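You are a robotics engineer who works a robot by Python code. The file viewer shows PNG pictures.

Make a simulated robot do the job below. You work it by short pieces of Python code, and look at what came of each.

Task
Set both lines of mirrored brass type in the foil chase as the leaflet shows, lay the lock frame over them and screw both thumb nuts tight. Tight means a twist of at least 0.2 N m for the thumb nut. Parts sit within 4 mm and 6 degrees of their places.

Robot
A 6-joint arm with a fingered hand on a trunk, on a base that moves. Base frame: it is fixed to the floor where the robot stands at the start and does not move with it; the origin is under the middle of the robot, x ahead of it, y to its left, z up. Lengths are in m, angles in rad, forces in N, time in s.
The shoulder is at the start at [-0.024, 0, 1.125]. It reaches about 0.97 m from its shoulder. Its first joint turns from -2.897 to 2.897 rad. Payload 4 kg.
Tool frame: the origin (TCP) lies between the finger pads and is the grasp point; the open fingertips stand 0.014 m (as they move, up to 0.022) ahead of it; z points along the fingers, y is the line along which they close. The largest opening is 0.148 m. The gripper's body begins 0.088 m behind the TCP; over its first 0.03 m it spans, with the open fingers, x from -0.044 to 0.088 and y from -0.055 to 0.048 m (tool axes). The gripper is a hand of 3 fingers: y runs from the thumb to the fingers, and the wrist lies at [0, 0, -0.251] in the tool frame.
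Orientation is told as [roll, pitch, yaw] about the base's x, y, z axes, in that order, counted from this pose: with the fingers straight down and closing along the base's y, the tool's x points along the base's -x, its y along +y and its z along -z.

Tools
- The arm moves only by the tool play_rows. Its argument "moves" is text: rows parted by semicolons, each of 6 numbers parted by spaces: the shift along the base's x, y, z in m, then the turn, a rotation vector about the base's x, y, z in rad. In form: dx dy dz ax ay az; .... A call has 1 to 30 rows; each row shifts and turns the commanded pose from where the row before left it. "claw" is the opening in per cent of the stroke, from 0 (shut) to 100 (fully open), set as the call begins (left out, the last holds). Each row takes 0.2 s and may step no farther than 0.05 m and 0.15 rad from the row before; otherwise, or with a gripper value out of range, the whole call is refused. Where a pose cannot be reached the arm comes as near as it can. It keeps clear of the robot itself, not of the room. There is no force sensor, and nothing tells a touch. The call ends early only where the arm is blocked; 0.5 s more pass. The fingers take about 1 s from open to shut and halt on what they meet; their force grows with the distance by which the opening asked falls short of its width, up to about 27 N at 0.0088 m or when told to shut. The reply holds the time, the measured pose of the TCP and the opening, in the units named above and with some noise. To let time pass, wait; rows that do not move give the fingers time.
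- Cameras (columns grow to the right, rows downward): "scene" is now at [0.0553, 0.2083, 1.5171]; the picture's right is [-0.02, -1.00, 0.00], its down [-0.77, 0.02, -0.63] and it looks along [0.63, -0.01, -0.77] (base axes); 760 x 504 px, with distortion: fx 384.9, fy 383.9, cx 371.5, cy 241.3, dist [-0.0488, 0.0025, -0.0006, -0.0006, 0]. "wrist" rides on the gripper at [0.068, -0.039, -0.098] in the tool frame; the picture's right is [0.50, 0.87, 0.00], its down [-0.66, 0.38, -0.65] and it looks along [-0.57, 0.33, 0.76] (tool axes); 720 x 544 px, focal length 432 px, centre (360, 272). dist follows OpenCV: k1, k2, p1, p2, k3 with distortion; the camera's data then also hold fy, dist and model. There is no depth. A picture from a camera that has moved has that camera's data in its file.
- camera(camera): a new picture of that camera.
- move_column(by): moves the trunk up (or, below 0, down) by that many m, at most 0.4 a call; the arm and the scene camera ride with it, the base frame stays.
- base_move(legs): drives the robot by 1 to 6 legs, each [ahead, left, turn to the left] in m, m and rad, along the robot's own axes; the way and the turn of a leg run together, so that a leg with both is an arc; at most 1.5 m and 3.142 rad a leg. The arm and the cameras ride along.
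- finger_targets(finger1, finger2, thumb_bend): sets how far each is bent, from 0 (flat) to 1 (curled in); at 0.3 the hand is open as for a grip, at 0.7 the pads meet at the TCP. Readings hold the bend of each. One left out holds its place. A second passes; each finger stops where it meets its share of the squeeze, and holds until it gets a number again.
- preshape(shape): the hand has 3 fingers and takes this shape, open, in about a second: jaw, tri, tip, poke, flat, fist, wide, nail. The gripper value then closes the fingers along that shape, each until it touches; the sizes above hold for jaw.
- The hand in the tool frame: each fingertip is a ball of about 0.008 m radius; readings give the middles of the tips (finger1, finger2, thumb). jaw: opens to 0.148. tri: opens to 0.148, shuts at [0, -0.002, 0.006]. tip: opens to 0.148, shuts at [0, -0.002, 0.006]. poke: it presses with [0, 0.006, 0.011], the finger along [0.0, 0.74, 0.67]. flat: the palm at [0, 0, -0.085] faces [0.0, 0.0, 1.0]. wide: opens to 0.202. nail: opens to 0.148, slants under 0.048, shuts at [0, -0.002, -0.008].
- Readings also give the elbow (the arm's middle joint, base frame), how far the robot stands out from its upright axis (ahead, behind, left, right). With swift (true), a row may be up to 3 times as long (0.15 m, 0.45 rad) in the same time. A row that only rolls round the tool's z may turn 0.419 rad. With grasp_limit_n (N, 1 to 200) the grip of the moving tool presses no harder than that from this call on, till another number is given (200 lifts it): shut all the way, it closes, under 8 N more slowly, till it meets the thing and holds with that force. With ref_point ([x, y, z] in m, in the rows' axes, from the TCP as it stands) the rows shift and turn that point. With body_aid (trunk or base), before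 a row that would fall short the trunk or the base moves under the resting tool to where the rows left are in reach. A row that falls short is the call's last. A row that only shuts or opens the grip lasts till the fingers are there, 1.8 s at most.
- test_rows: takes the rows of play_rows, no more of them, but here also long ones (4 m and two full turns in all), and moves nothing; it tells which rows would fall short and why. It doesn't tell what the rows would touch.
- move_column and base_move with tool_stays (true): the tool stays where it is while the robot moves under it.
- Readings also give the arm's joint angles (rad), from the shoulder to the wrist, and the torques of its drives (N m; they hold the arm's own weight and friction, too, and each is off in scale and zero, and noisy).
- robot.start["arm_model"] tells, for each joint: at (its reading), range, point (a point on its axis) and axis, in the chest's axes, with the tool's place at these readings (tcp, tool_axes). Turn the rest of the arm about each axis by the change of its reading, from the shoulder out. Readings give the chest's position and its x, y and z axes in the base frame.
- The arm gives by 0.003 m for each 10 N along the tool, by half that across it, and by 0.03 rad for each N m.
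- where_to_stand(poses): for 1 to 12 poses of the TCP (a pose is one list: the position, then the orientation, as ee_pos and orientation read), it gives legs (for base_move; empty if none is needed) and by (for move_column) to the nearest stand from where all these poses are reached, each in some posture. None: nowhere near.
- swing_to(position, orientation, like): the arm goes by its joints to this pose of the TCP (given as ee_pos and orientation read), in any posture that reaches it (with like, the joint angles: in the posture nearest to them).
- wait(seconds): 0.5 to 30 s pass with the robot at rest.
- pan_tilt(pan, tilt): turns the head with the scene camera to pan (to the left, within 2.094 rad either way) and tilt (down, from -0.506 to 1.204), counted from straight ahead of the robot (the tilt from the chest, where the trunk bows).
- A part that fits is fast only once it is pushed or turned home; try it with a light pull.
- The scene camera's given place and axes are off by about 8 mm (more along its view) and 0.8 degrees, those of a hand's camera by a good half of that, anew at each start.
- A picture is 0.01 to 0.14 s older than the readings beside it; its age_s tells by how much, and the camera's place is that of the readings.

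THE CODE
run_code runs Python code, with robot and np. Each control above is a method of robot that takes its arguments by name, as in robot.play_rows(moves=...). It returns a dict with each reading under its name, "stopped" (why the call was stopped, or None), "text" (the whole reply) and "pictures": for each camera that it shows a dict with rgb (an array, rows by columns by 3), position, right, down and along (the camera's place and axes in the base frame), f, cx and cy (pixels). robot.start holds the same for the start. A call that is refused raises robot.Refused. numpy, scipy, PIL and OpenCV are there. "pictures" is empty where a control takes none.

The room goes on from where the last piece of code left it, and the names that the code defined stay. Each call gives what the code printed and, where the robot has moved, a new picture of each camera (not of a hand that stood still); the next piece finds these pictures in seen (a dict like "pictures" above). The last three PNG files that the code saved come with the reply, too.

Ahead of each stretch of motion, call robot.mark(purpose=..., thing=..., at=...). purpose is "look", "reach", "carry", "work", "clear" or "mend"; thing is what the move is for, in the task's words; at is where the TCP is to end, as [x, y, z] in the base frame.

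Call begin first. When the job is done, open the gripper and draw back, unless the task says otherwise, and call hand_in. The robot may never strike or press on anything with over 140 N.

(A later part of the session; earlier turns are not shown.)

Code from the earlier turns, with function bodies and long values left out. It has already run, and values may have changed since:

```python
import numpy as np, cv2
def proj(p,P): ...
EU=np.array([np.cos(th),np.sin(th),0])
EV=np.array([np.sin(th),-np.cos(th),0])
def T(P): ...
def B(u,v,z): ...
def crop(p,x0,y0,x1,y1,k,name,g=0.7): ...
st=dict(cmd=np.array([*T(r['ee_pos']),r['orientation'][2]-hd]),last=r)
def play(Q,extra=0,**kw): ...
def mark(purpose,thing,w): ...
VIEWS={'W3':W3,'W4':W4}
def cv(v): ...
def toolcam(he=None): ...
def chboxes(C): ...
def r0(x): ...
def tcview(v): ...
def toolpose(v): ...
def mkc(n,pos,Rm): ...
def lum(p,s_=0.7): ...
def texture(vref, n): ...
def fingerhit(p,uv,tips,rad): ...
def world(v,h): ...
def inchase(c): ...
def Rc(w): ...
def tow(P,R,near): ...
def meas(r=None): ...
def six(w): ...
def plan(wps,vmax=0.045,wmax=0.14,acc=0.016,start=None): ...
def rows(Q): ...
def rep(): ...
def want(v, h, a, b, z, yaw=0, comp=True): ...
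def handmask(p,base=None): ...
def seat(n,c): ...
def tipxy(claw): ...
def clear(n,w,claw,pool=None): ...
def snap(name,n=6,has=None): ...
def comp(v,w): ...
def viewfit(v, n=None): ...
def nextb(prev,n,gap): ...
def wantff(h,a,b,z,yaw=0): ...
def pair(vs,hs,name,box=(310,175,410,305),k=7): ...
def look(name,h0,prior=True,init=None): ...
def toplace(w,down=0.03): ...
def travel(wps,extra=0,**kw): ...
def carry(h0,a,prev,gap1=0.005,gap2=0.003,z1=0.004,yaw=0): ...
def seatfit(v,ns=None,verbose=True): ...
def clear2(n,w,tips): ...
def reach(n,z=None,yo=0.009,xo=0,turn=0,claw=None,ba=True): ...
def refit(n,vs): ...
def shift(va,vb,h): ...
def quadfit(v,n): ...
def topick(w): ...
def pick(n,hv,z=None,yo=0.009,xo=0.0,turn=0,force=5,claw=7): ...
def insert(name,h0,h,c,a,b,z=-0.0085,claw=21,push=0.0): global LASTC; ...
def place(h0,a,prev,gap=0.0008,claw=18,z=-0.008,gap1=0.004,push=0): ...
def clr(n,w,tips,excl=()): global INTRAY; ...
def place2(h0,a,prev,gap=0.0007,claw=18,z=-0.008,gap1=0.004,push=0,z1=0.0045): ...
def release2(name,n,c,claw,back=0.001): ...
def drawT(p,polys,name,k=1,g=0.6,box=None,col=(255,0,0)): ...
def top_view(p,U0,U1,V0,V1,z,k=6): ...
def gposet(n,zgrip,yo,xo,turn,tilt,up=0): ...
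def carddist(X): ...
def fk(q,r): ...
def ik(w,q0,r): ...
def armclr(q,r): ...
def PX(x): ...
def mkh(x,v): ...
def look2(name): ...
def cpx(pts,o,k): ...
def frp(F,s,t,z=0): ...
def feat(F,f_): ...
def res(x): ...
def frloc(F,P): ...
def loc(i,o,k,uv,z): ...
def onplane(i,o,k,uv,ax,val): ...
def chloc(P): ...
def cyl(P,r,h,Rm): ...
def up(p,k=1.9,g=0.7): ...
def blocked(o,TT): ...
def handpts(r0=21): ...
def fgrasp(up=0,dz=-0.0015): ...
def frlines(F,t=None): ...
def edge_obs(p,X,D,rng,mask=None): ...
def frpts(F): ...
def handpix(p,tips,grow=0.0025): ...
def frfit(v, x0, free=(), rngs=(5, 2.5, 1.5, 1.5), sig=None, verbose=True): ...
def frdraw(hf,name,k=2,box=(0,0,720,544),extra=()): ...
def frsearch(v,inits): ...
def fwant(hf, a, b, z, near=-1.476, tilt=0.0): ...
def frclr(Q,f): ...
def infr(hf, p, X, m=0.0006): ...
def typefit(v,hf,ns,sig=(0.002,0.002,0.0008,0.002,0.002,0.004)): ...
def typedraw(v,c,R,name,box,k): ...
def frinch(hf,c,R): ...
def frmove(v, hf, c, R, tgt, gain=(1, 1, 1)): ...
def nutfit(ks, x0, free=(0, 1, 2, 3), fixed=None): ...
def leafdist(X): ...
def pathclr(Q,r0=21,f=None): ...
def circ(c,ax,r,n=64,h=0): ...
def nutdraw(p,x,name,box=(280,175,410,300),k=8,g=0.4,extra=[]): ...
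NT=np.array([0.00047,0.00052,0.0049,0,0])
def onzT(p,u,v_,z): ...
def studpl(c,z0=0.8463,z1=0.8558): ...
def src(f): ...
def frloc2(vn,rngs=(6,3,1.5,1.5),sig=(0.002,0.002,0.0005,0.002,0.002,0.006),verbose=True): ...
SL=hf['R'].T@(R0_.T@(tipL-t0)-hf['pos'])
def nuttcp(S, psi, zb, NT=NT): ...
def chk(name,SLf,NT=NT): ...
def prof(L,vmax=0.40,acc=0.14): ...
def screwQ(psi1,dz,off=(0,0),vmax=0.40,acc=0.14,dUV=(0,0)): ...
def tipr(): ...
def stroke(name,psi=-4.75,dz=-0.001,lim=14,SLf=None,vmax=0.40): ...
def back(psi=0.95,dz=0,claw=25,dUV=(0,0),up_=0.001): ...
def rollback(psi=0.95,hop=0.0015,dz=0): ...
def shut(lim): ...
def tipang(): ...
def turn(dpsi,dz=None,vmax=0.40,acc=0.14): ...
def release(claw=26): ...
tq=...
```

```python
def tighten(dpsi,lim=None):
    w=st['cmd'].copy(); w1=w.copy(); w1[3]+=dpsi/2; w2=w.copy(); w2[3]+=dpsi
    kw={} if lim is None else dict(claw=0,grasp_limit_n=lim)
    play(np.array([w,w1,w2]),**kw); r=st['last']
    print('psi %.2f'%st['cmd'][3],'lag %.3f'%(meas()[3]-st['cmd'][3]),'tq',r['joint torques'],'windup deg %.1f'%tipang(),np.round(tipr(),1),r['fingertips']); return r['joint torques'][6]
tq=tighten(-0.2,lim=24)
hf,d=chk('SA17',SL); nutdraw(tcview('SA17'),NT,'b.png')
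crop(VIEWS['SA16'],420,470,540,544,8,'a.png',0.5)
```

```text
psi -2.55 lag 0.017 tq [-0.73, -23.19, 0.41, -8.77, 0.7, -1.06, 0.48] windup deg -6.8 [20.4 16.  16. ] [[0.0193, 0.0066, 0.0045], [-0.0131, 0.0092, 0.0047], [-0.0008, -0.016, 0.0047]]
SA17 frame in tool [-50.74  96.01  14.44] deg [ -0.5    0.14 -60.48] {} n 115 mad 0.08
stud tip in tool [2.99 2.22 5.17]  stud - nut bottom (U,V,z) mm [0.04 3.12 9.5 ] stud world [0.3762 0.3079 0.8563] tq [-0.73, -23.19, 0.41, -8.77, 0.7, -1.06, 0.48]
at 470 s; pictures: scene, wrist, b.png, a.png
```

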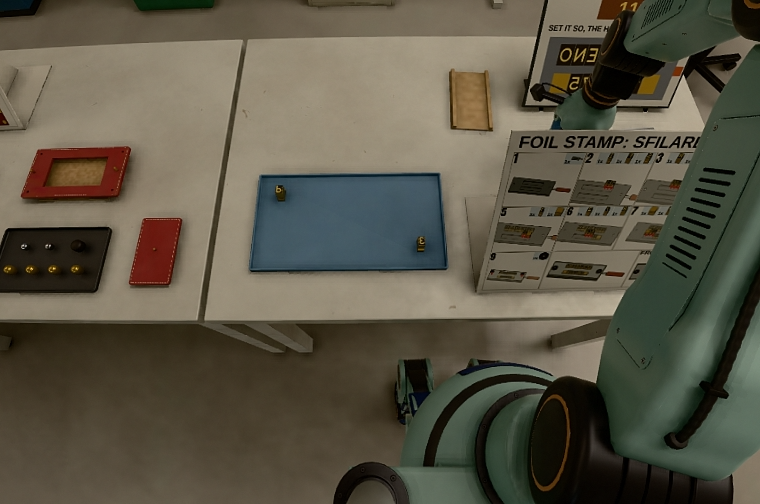

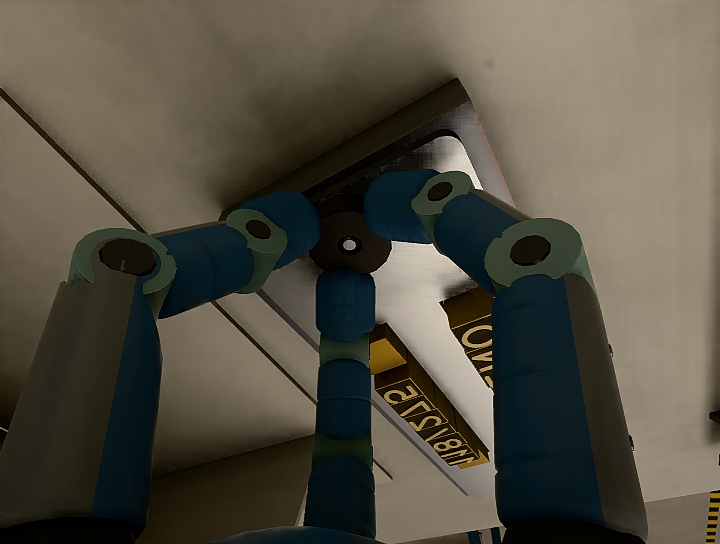

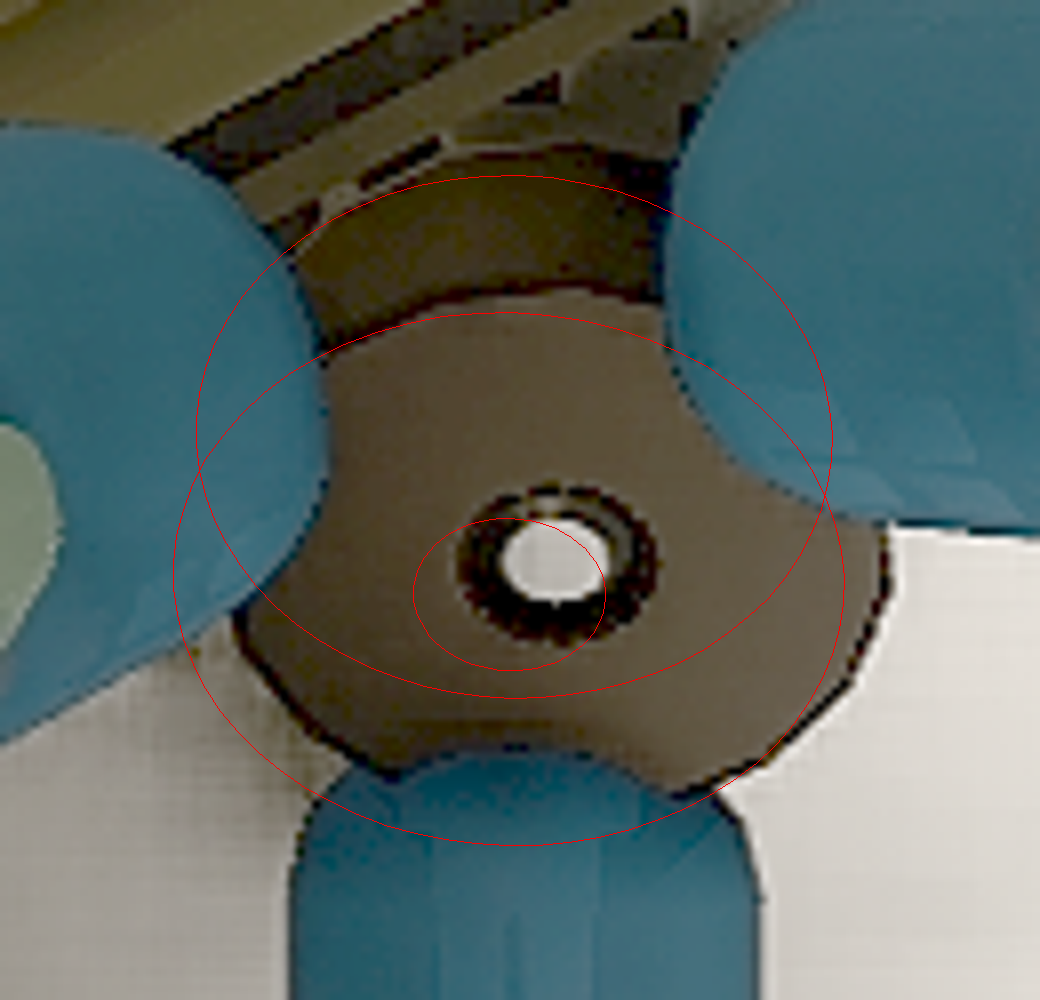

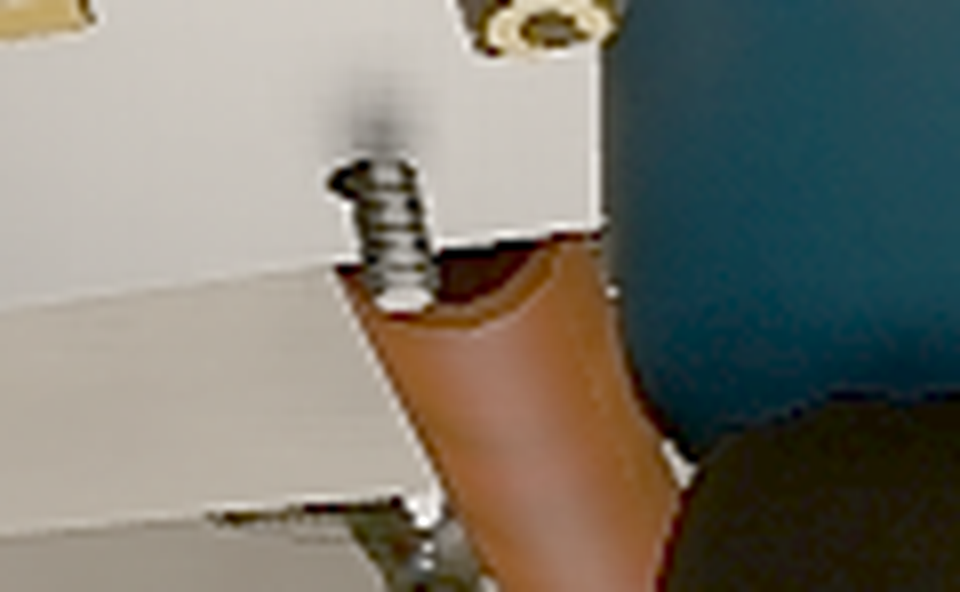

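```python
tq=tighten(-0.1)
hf,d=chk('SA18',SL); nutdraw(tcview('SA18'),NT,'b.png')
```

```text
psi -2.65 lag 0.019 tq [0.99, -22.67, 0.47, -8.25, 0.35, -0.72, 0.51] windup deg -4.1 [20.2 15.9 16. ] [[0.0188, 0.0073, 0.0056], [-0.0139, 0.0078, 0.0037], [-0.0008, -0.016, 0.0047]]
SA18 frame in tool [-41.64 101.04  14.57] deg [ -0.15   0.03 -66.04] {} n 90 mad 0.10
stud tip in tool [2.78 2.51 5.16]  stud - nut bottom (U,V,z) mm [-0.6   3.02  9.53] stud world [0.3771 0.3074 0.8563] tq [0.99, -22.67, 0.47, -8.25, 0.35, -0.72, 0.51]
at 471 s; pictures: scene, wrist, b.png
```

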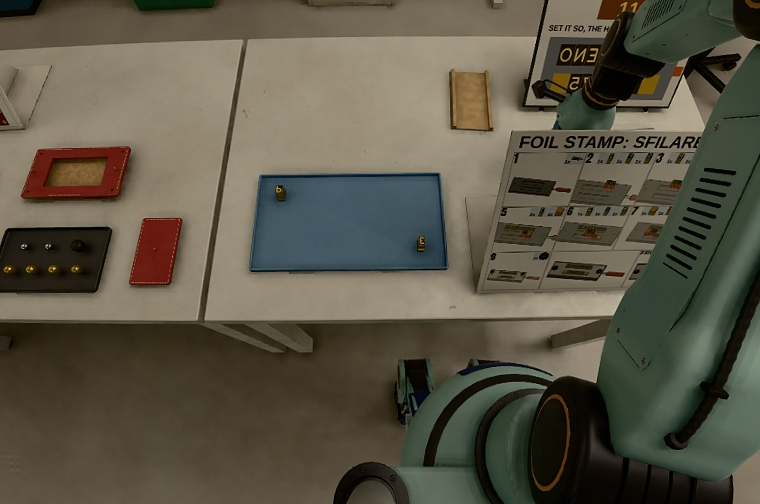

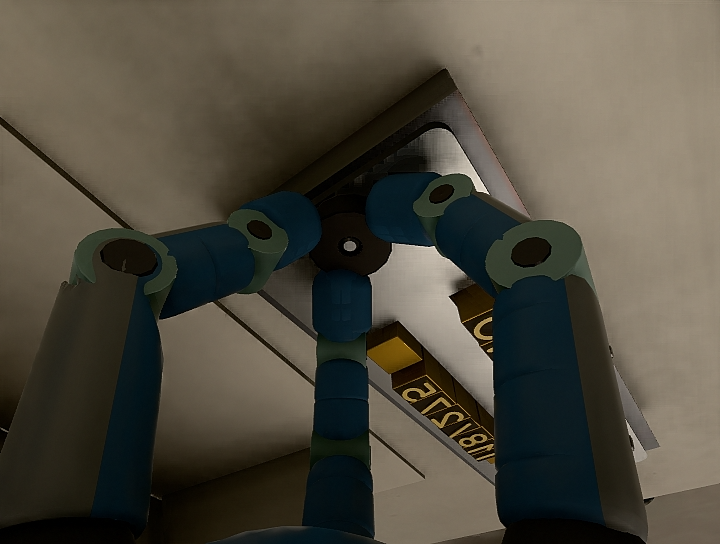

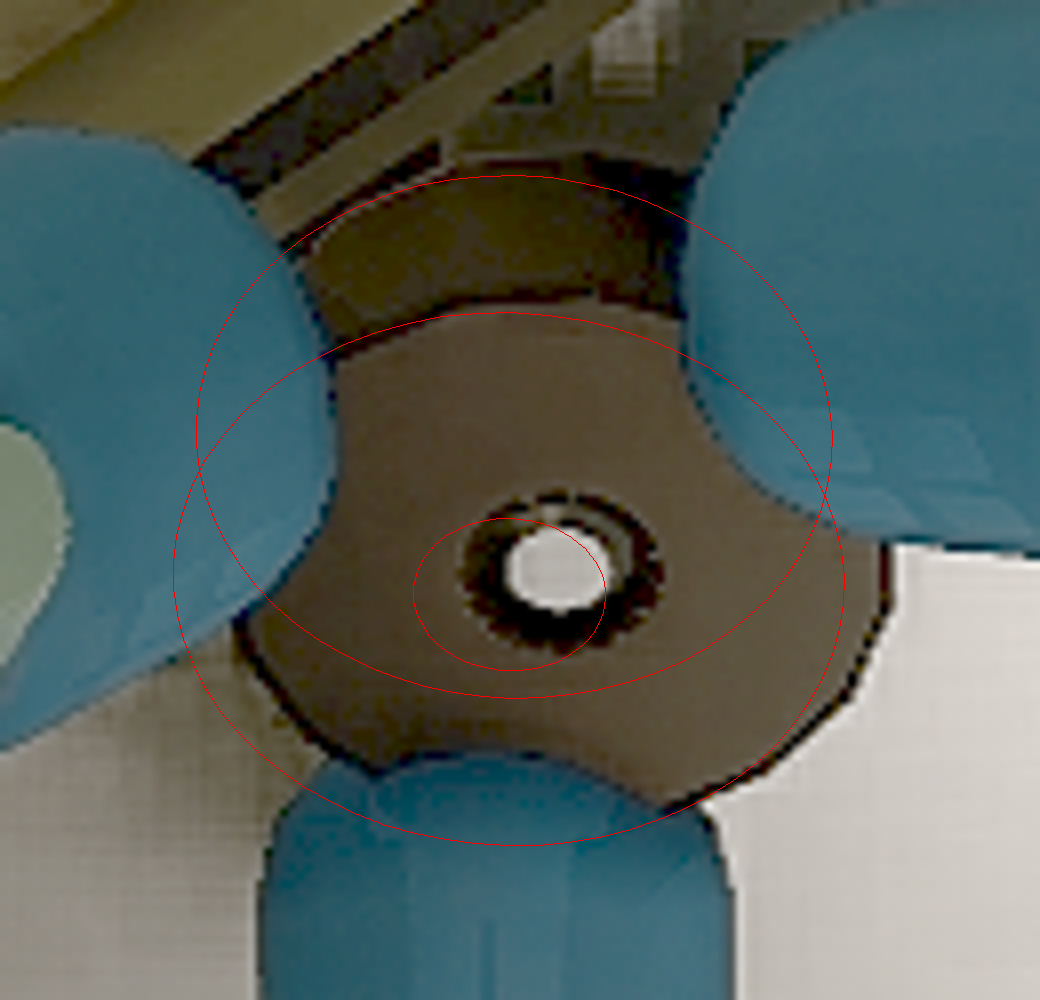

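```python
def tiltUV(aV,aU):
    # fingers lean toward +V by aV and toward +U by aU
    rv=np.cross([0,0,-1.],EV)*aV+np.cross([0,0,-1.],EU)*aU; return rv[0],rv[1]
def camat(w):
    R=Rc(six(w)); tc=toolcam(); p=dict(tc); p['position']=B(*w[:3])+R@tc['position']
    for k in('right','down','along'): p[k]=R@tc[k]
    return p
GU,GV=np.meshgrid(np.arange(0.10,0.401,0.01),np.arange(0.475,0.641,0.01)); G=np.array([B(u,v_,0.825) for u,v_ in zip(GU.ravel(),GV.ravel())])
def tipsr(r0): return [[r0*0.866,r0*.5,0.006],[-r0*0.866,r0*.5,0.006],[0,-r0,0.006]]
MK={r0:handpix(None,tipsr(r0/1000),grow=0.0) for r0 in(27,45)}
def cover(w,r0=27):
    p=camat(w); uv=proj(p,G); ok=((G-p['position'])@p['along']>0.02)&(uv[:,0]>3)&(uv[:,0]<716)&(uv[:,1]>3)&(uv[:,1]<530)
    uvc=np.clip(uv,0,[719,543]).astype(int); ok&=~MK[r0][uvc[:,1],uvc[:,0]]
    c=T(p['position']); g=np.stack([GU.ravel(),GV.ravel(),np.full(GU.size,0.825)],1); fpl=lambda q:q[...,1]-(0.455+0.507*(q[...,2]-0.82))
    if fpl(c)<0:
        t=fpl(c)/(fpl(c)-fpl(g)); x=c+t[:,None]*(g-c); ok&=~((x[:,0]<0.412)&(x[:,2]<1.05))
    return ok
r=st['last']; q0=np.array(r['joint angles']); res_=[]
for U_ in(0.47,0.50):
  for V_ in(0.54,0.57,0.60):
    for z in(0.93,0.98):
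      for aV in(0.2,0.4):
        for aU in(-0.25,-0.5):
          for psi in(-1.7,-2.0,-2.3,-2.6):
            w=np.array([U_,V_,z,psi,*tiltUV(aV,aU)]); c=cover(w).mean()
            if c<0.55: continue
            q,e=ik(w,q0,r)
            if e<1e-4 and q[3]>0.5: res_.append((round(c,2),U_,V_,z,psi,aV,aU,pathclr([w],27,f=carddist)[0][0],armclr(q,r),np.round(q,2).tolist()))
for x in sorted(res_,reverse=True)[:25]: print(x)
```

```text
(np.float64(0.79), 0.47, 0.54, 0.98, -2.3, 0.2, -0.5, 21.7, (176.9, 180.5), [-0.1, 0.96, 0.0, 0.78, -0.58, 1.16, 1.03])
(np.float64(0.78), 0.5, 0.54, 0.98, -2.0, 0.2, -0.5, 51.6, (172.3, 205.6), [-0.14, 0.98, 0.0, 0.75, -0.58, 1.2, 0.76])
(np.float64(0.78), 0.5, 0.54, 0.98, -2.3, 0.4, -0.5, 51.4, (209.9, 212.6), [-0.15, 0.82, 0.0, 1.12, -0.77, 0.87, 1.32])
(np.float64(0.78), 0.5, 0.54, 0.98, -2.3, 0.2, -0.5, 51.6, (172.3, 205.6), [-0.14, 0.98, 0.0, 0.75, -0.58, 1.2, 1.06])
(np.float64(0.78), 0.47, 0.54, 0.98, -2.0, 0.2, -0.5, 21.6, (176.9, 180.5), [-0.1, 0.96, 0.0, 0.78, -0.58, 1.16, 0.73])
(np.float64(0.78), 0.47, 0.54, 0.98, -2.3, 0.4, -0.5, 21.4, (209.1, 188.8), [-0.1, 0.81, 0.0, 1.14, -0.76, 0.83, 1.28])
(np.float64(0.77), 0.5, 0.57, 0.98, -2.3, 0.4, -0.5, 53.9, (188.1, 201.0), [-0.14, 0.92, 0.0, 0.91, -0.71, 0.94, 1.22])
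(np.float64(0.77), 0.47, 0.6, 0.98, -1.7, 0.4, -0.5, 33.9, (146.0, 166.7), [-0.09, 1.05, 0.0, 0.64, -0.64, 1.02, 0.47])
(np.float64(0.77), 0.47, 0.57, 0.98, -2.3, 0.4, -0.5, 24.3, (191.1, 175.6), [-0.1, 0.91, 0.0, 0.93, -0.7, 0.91, 1.19])
(np.float64(0.77), 0.47, 0.54, 0.93, -2.0, 0.2, -0.5, 22.8, (154.2, 162.8), [-0.1, 1.02, 0.0, 0.82, -0.6, 1.09, 0.78])
(np.float64(0.75), 0.47, 0.54, 0.98, -2.6, 0.2, -0.5, 24.6, (176.9, 180.6), [-0.1, 0.96, 0.0, 0.78, -0.58, 1.16, 1.33])
(np.float64(0.75), 0.47, 0.54, 0.93, -2.3, 0.4, -0.5, 23.7, (182.4, 173.5), [-0.1, 0.88, 0.0, 1.15, -0.82, 0.77, 1.37])
(np.float64(0.73), 0.5, 0.6, 0.93, -2.6, 0.4, -0.25, 46.0, (143.4, 144.9), [-0.05, 1.05, 0.0, 0.72, -0.35, 0.87, 1.26])
(np.float64(0.73), 0.5, 0.54, 0.93, -2.0, 0.2, -0.5, 52.7, (150.1, 190.1), [-0.14, 1.04, 0.0, 0.78, -0.6, 1.12, 0.81])
(np.float64(0.73), 0.47, 0.6, 0.93, -2.6, 0.4, -0.25, 19.8, (144.8, 117.8), [-0.01, 1.05, 0.0, 0.73, -0.33, 0.85, 1.21])
(np.float64(0.73), 0.47, 0.57, 0.93, -2.3, 0.4, -0.5, 21.5, (165.0, 160.3), [-0.1, 0.98, 0.0, 0.95, -0.75, 0.84, 1.26])
(np.float64(0.72), 0.5, 0.57, 0.98, -2.6, 0.4, -0.25, 46.5, (206.7, 175.5), [-0.06, 0.87, 0.0, 0.95, -0.37, 0.83, 1.28])
(np.float64(0.72), 0.5, 0.57, 0.93, -2.3, 0.4, -0.5, 51.5, (162.4, 187.7), [-0.14, 0.99, 0.0, 0.93, -0.75, 0.88, 1.29])
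(np.float64(0.72), 0.5, 0.54, 0.93, -2.3, 0.4, -0.5, 53.5, (183.4, 199.1), [-0.15, 0.89, 0.0, 1.13, -0.82, 0.81, 1.4])
(np.float64(0.72), 0.47, 0.54, 0.93, -2.0, 0.4, -0.5, 24.3, (182.4, 173.5), [-0.1, 0.88, 0.0, 1.15, -0.82, 0.77, 1.07])
(np.float64(0.71), 0.5, 0.6, 0.98, -1.7, 0.4, -0.5, 61.2, (139.1, 193.2), [-0.14, 1.07, 0.0, 0.6, -0.64, 1.06, 0.5])
(np.float64(0.71), 0.5, 0.6, 0.98, -2.6, 0.4, -0.25, 42.0, (163.8, 166.2), [-0.05, 1.0, 0.0, 0.68, -0.33, 0.96, 1.22])
(np.float64(0.71), 0.5, 0.6, 0.93, -2.6, 0.4, -0.5, 56.9, (117.8, 179.7), [-0.13, 1.13, 0.0, 0.63, -0.68, 0.99, 1.46])
(np.float64(0.71), 0.5, 0.54, 0.93, -2.0, 0.4, -0.5, 53.5, (183.4, 199.1), [-0.15, 0.89, 0.0, 1.13, -0.82, 0.81, 1.1])
(np.float64(0.71), 0.47, 0.57, 0.93, -2.6, 0.4, -0.25, 12.0, (182.5, 130.4), [-0.01, 0.92, 0.0, 0.99, -0.38, 0.72, 1.27])
at 471 s; pictures: none, as the robot has not moved
```

```python
c0=st['cmd'].copy()
wA=np.array([0.50,0.54,0.98,-2.3,*tiltUV(0.3,-0.5)])
wps=[np.r_[c0[0],c0[1],c0[2]+0.028,c0[3],0,0],np.r_[0.42,0.35,0.925,-2.56,*tiltUV(0.07,-0.12)],np.r_[0.485,0.45,0.965,-2.42,*tiltUV(0.2,-0.33)],wA]
Q=plan(wps,acc=0.012); print(min(pathclr(Q,28)),min(pathclr(Q,28,f=carddist)))
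q=q0.copy(); cl=[]
for w in Q: q,e=ik(w,q,r); cl.append(armclr(q,r))
print(np.min(cl,0),np.round(q,2))
assert min(pathclr(Q,28,f=carddist))[0]>30
mark('clear','thumb nut',wps[0])
release()
p=snap('SA19',has=[]); nutdraw(tcview('SA19'),NT,'b.png')
mark('look','second thumb nut',wA)
travel(wps)
p=snap('LK1',has=[]); up(p,2,0.55).save('a.png')
```

```text
(69.4, 25) (50.6, 7)
[111.3 209. ] [-0.14  0.89  0.    0.96 -0.66  1.02  1.18]
open [28.4 26.7 28.2] 472.7
rows 11 wmax 0.14
t 475.4 at [ 0.5008  0.5425  0.9803 -2.2902] err mm [0.8 2.5 0.3] mrad [10. -1.  1.] w 0.0377 q7 1.166 tips [[22.9, 14.0, 6.5], [-22.6, 14.2, 6.7], [0.4, -26.6, 5.4]]
at 475 s; pictures: scene, wrist, b.png, a.png
```

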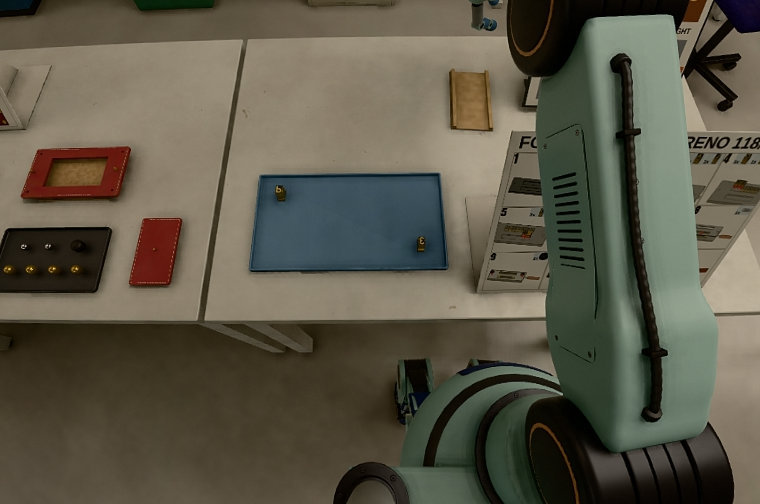

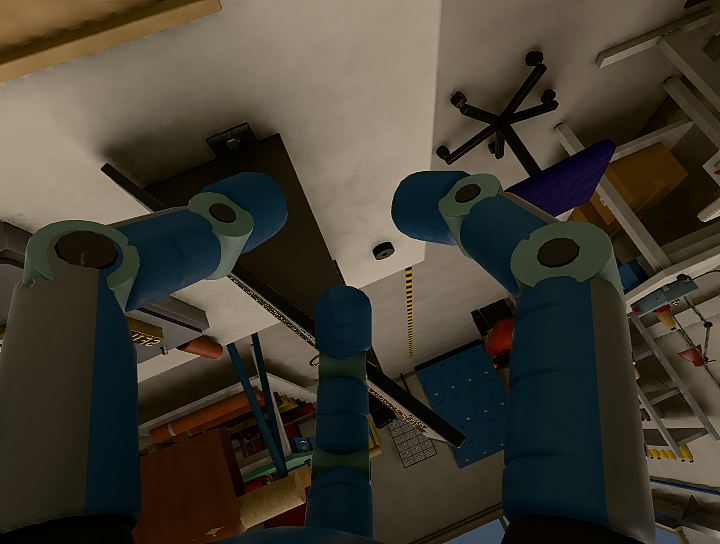

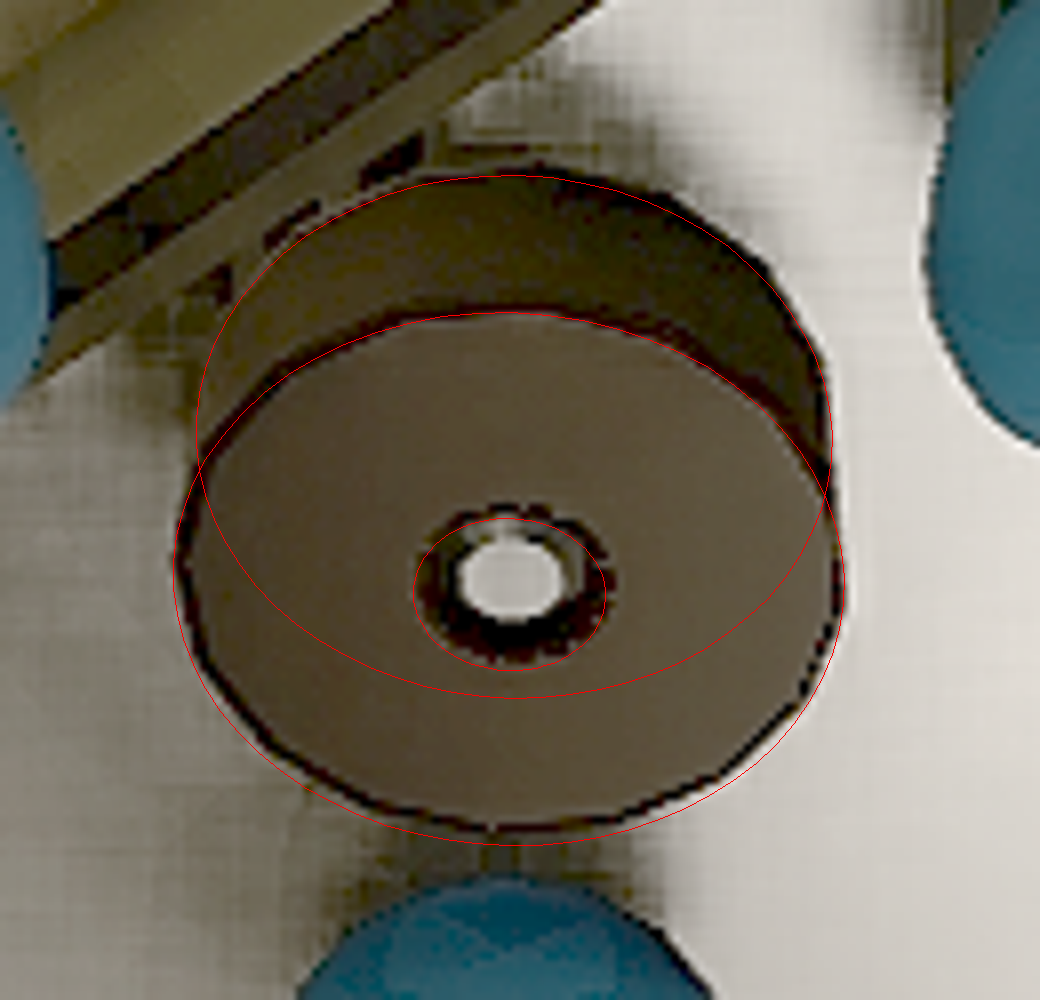

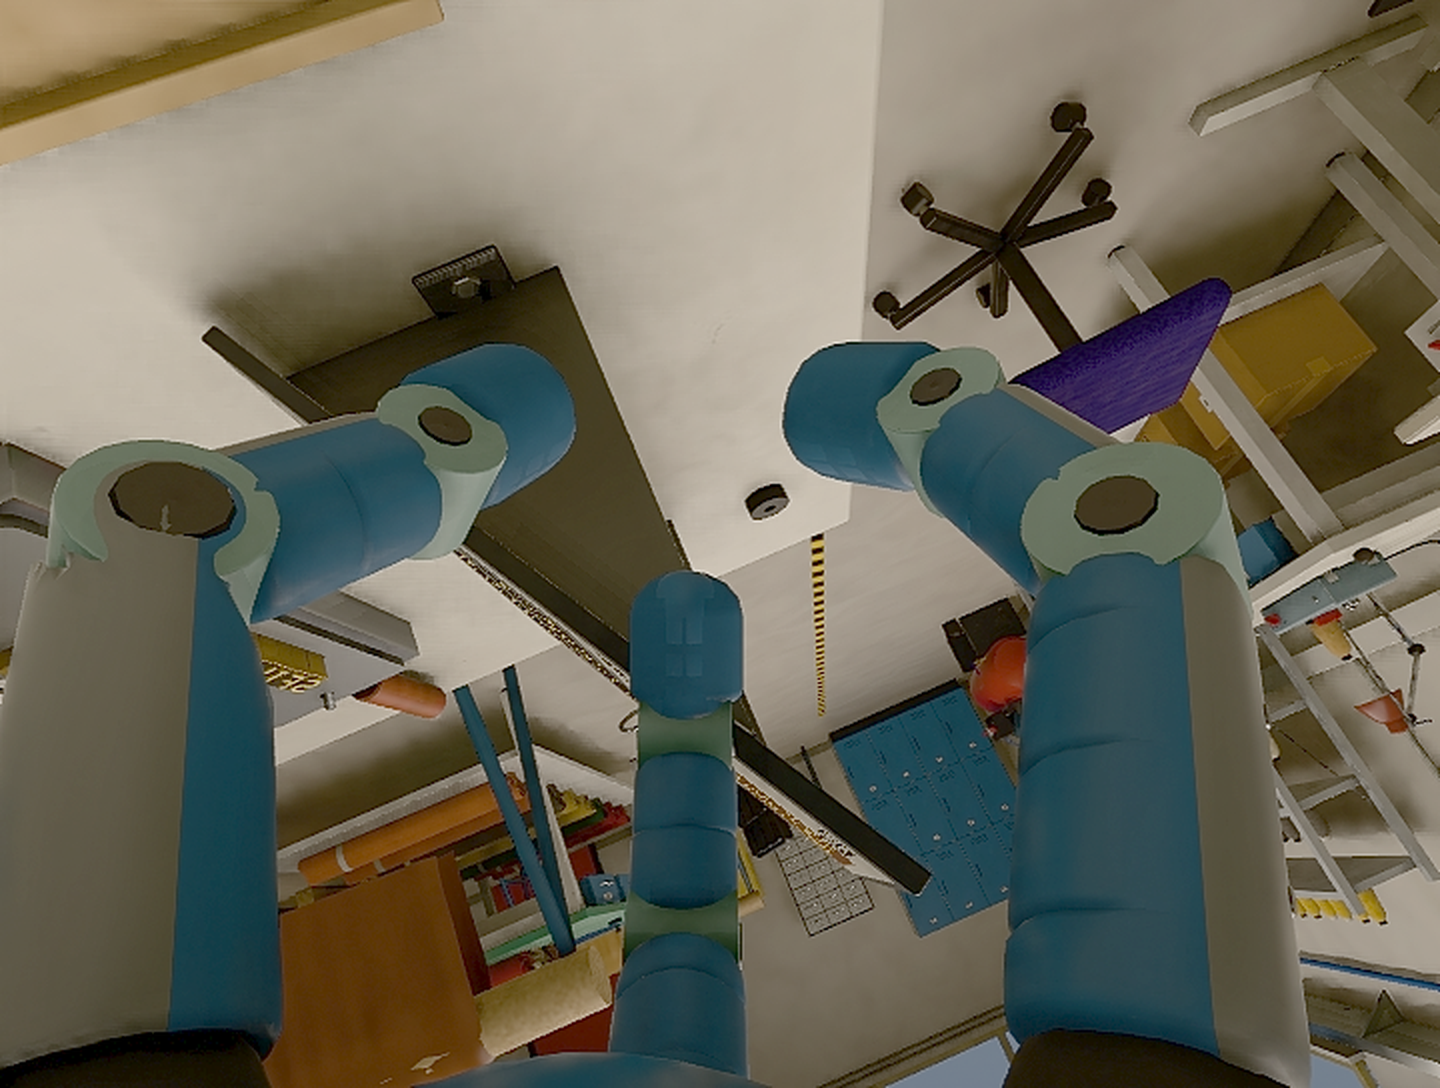

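```python
v=cv('LK1')
def tp(u,v_,z,p=None): return np.round(T(onzT(p or v,u,v_,z)),4)
print('nut top',tp(384,253,0.8295))
x=nutfit(['LK1'],[*tp(384,253,0.8295)[:2],0.01325,0.0098],free=(0,1)); N2=x[:2]
print('table corner',tp(424,260,0.8197),'far edge',tp(441,5,0.8197),'right edge',tp(355,283,0.8197),tp(290,319,0.8197))
print('card base',tp(278,133,0.822),tp(145,188,0.822),tp(341,272,0.822),'bracket',tp(247,123,0.822),tp(207,138,0.822),tp(335,260,0.822))
print('card top corner',tp(464,440,1.047),tp(458,446,1.047),'bottom corner',tp(104,165,0.825))
for nm,(u,v_) in dict(hub=(501,122),w1=(534,58),w2=(458,100),w3=(443,152),w4=(548,96),w5=(493,148)).items(): print(nm,tp(u,v_,0.04))
print('seat',tp(613,142,0.47),tp(505,190,0.47),tp(590,202,0.47))
print('tape',tp(409,270,0),tp(410,357,0))
print('bench foot',tp(598,62,0),tp(557,127,0),tp(666,80,0))
crop(v,300,200,460,320,8,'a.png',0.55)
print(st['last']['text'])
```

```text
nut top [0.127  0.6047 0.8295]
nut [123.7 605.3  13.2   9.8] n 50 mad 0.16
table corner [0.0178 0.6691 0.8197] far edge [0.432  0.6607 0.8197] right edge [0.041  0.5596 0.8197] [0.0057 0.4501 0.8197]
card base [0.3837 0.5399 0.822 ] [0.3813 0.4413 0.822 ] [0.1053 0.5464 0.822 ] bracket [0.4027 0.5238 0.822 ] [0.4032 0.4963 0.822 ] [0.1477 0.5448 0.822 ]
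card top corner [0.3867 0.5666 1.047 ] [0.41   0.5603 1.047 ] bottom corner [0.4163 0.4349 0.825 ]
hub [-0.929   1.4419  0.04  ]
w1 [-0.6192  1.5027  0.04  ]
w2 [-0.6817  1.2076  0.04  ]
w3 [-0.9772  1.1736  0.04  ]
w4 [-0.8793  1.649   0.04  ]
w5 [-1.1083  1.4421  0.04  ]
seat [-0.6172  1.5392  0.47  ] [-0.6419  1.1549  0.47  ] [-1.1046  1.6737  0.47  ]
tape [-2.3677  1.047   0.    ] [-6.2403  1.1113  0.    ]
bench foot [-0.8444  1.8941  0.    ] [-1.2245  1.8421  0.    ] [-1.2005  2.4439  0.    ]
clock: 475.4
ee_pos: [1.0177, -0.0936, 0.9803]
orientation: [0.562, -0.17, 2.826]
width: 0.0377
shape: jaw
bend: [0.6, 0.6, 0.6]
fingertips: [[0.0229, 0.014, 0.0065], [-0.0226, 0.0142, 0.0067], [0.0004, -0.0266, 0.0054]]
joint angles: [-0.147, 0.892, 0.0, 0.944, -0.658, 1.028, 1.166]
joint torques: [0.03, -26.24, 0.66, -8.23, -0.66, -0.04, 0.15]
elbow: [0.9064, 0.2977, 1.2866]
joints allow a turn about the tool's z of: [1.745, -4.189]
trunk travel left (down, up): [-0.275, 0.042]
robot x, y, heading: [0.7286, 0.5598, -1.125]
stands out: [0.767, 0.278, 0.335, 0.26]
chest position: [0.7055, 0.6085, 1.1304]
chest axes: [[0.4288, -0.8937, -0.1322], [0.9016, 0.4326, 0.0], [0.0572, -0.1192, 0.9912]]
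head pan, tilt: [0.0, 1.199]
at 475 s; pictures: a.png
```

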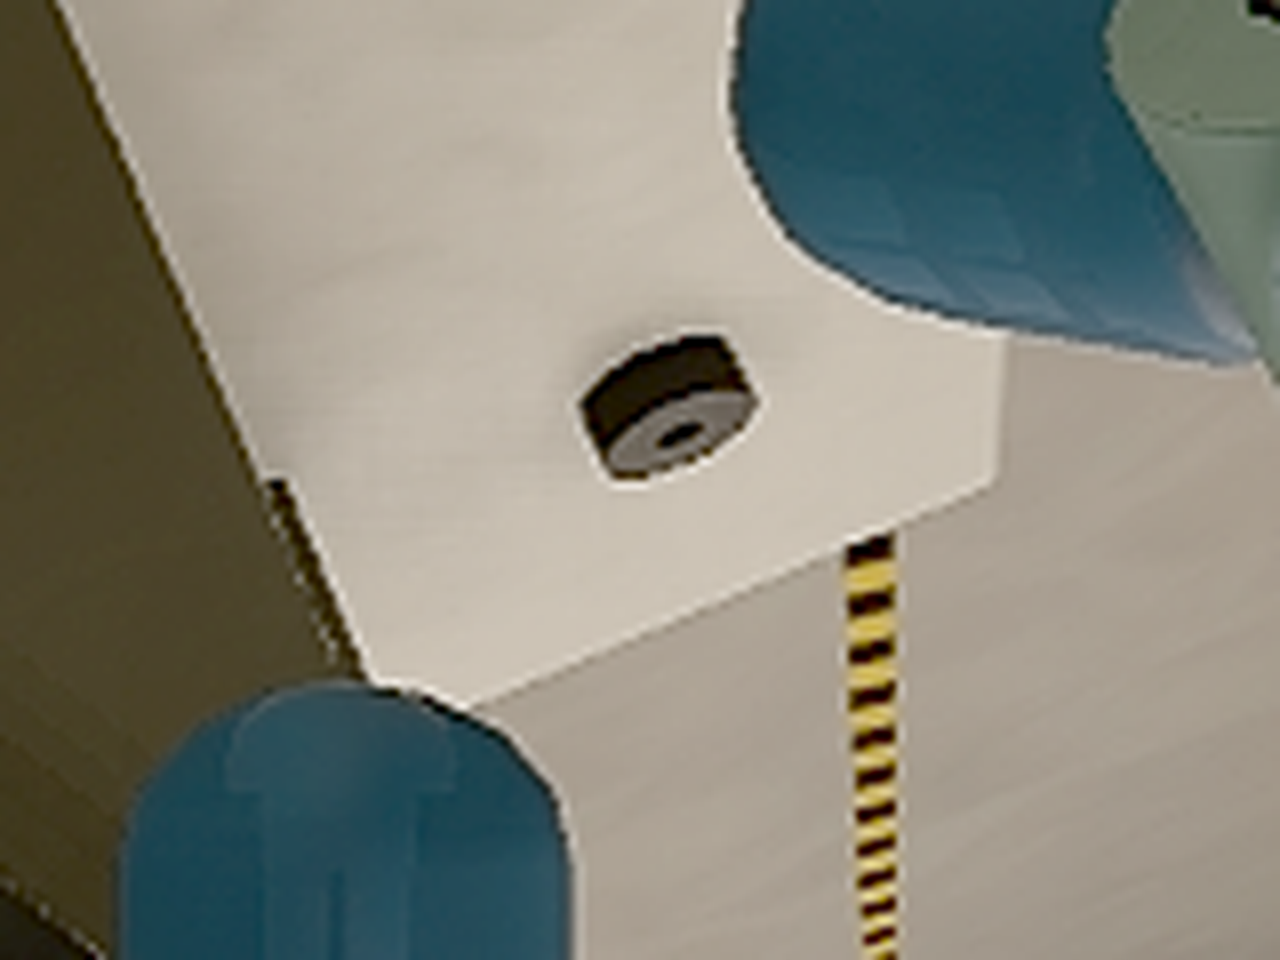

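```python
wps=[np.r_[0.525,0.46,1.08,-1.85,*tiltUV(0.22,-0.28)],np.r_[0.53,0.33,1.16,-1.25,*tiltUV(0.1,-0.1)],np.r_[0.53,0.16,1.18,-0.6,0,0]]
Q=plan(wps,acc=0.012); print(len(Q),min(pathclr(Q,28)),min(pathclr(Q,28,f=carddist)))
print(robot.test_rows(moves='; '.join(rows(Q)))['text'])
r=st['last']; q=np.array(r['joint angles'])
for w in Q[::3].tolist()+[Q[-1]]: q,e=ik(np.array(w),q,r); print(np.round(w[:4],2),np.round(q,2),armclr(q,r))
print([j['range'] for j in robot.start['arm_model']['joints']] if 'joints' in robot.start['arm_model'] else robot.start['arm_model'])
print('start in T',T(np.zeros(3)))
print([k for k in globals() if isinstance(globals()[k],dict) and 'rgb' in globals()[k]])
print(list(VIEWS)[:200])
```

```text
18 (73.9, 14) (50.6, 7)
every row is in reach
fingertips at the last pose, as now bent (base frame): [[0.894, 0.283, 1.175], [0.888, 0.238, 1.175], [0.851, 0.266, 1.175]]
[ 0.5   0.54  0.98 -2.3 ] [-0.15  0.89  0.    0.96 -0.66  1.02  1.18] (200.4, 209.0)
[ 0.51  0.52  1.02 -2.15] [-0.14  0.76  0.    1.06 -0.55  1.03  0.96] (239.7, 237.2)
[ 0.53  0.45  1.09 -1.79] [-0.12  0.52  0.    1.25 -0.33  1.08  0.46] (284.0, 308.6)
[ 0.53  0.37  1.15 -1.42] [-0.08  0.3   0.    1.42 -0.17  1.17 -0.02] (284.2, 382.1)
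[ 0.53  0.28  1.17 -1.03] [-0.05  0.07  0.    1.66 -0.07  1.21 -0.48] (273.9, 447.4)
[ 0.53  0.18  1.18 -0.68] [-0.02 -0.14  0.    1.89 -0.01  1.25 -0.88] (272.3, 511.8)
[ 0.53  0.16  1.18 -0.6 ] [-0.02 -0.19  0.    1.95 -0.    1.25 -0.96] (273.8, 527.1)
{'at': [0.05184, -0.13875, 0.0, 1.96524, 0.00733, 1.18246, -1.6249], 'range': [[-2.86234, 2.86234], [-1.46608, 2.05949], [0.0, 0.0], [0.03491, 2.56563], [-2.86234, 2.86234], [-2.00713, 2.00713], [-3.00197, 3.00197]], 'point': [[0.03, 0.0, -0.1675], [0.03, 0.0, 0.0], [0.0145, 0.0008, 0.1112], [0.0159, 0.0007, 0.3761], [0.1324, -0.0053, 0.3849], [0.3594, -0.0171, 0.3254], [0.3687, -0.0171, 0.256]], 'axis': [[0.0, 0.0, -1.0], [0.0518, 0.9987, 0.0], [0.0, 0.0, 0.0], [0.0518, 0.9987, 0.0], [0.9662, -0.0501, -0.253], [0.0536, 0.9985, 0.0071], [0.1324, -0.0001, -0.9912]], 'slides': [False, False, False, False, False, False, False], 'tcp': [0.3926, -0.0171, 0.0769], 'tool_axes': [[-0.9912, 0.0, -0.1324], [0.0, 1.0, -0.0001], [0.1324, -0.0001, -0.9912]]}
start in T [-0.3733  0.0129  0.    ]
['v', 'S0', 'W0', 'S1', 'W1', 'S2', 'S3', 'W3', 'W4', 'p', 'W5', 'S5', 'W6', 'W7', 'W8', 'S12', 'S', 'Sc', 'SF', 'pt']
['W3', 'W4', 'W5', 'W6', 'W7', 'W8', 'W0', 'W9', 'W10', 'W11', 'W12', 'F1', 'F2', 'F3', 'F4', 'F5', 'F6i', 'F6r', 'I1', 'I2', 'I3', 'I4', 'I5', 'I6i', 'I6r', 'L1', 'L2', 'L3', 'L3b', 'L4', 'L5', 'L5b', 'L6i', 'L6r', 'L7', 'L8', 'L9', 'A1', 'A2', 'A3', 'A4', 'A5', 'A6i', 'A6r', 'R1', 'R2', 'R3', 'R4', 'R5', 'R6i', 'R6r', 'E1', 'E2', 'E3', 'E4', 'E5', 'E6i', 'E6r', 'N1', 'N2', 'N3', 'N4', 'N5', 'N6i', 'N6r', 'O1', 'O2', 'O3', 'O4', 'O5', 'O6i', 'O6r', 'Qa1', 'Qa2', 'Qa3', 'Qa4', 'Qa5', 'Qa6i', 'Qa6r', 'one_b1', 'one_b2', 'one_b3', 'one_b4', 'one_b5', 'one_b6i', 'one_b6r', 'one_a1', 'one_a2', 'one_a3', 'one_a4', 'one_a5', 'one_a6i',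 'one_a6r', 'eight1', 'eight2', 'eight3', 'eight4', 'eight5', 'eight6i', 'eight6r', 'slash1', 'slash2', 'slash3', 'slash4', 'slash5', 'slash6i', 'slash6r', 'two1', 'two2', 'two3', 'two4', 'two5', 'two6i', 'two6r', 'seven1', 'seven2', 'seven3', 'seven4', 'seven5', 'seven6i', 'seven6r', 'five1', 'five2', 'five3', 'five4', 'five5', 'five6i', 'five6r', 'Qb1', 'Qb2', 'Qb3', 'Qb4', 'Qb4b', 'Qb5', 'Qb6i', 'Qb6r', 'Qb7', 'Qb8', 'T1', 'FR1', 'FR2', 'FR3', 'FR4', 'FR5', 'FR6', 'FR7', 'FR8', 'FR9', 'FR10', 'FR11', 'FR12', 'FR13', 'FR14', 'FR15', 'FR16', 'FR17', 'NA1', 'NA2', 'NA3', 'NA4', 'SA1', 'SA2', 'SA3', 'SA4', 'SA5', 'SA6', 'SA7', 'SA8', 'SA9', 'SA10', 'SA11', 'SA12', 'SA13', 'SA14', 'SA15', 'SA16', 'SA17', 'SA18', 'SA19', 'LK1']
at 475 s; pictures: scene, wrist
```

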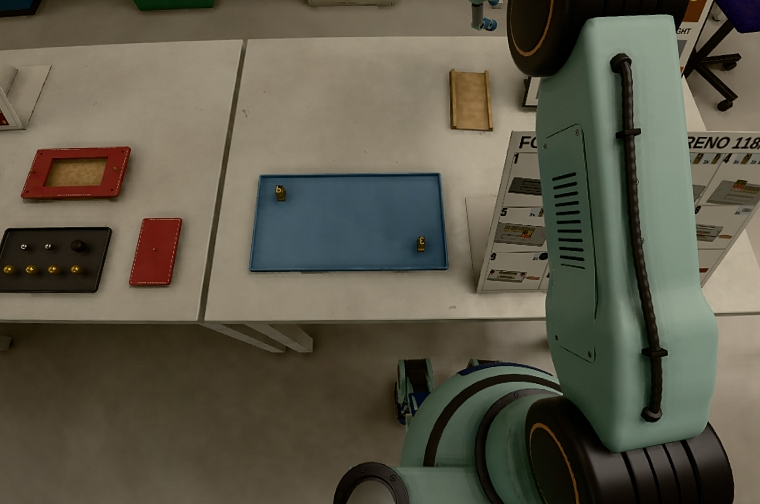

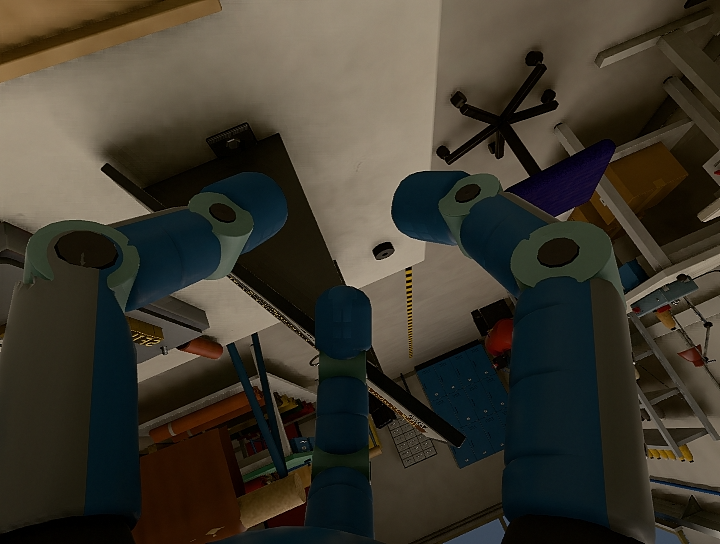

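```python
for nm,fn in(('S0','a.png'),('S1','b.png'),('S2','c.png')):
    S_=globals()[nm]; print(nm,T(S_['position']),np.round([S_['along']@EU,S_['along']@EV,S_['along'][2]],2)); up(S_,2,0.6).save(fn)
print(robot.start['text'][:1500])
```

```text
S0 [-0.2324 -0.1502  1.5171] [ 0.56  0.29 -0.77]
S1 [ 0.4579 -0.366   1.5172] [-0.02  0.63 -0.77]
S2 [ 0.4602 -0.3893  1.4945] [-0.    0.36 -0.93]
clock: 0.0
ee_pos: [0.3459, -0.0173, 1.1554]
orientation: [-0.001, -0.001, 0.001]
width: 0.1477
shape: jaw
bend: [0.3, 0.3, 0.3]
fingertips: [[0.0707, 0.0409, 0.0064], [-0.0717, 0.0408, 0.0059], [0.0003, -0.0821, 0.0056]]
joint angles: [0.052, -0.138, 0.0, 1.965, 0.007, 1.182, -1.625]
joint torques: [0.41, -9.32, 0.52, -8.06, -0.12, 0.17, 0.07]
elbow: [0.0113, 0.001, 1.5003]
trunk travel left (down, up): [-0.275, 0.042]
robot x, y, heading: [0.0017, -0.0007, -0.003]
stands out: [0.428, 0.278, 0.336, 0.26]
chest position: [-0.0543, -0.0013, 1.1291]
chest axes: [[0.9912, 0.0, -0.1322], [0.0, 1.0, 0.0], [0.1322, 0.0, 0.9912]]
head pan, tilt: [-0.021, 0.883]
at 475 s; pictures: a.png, b.png, c.png
```

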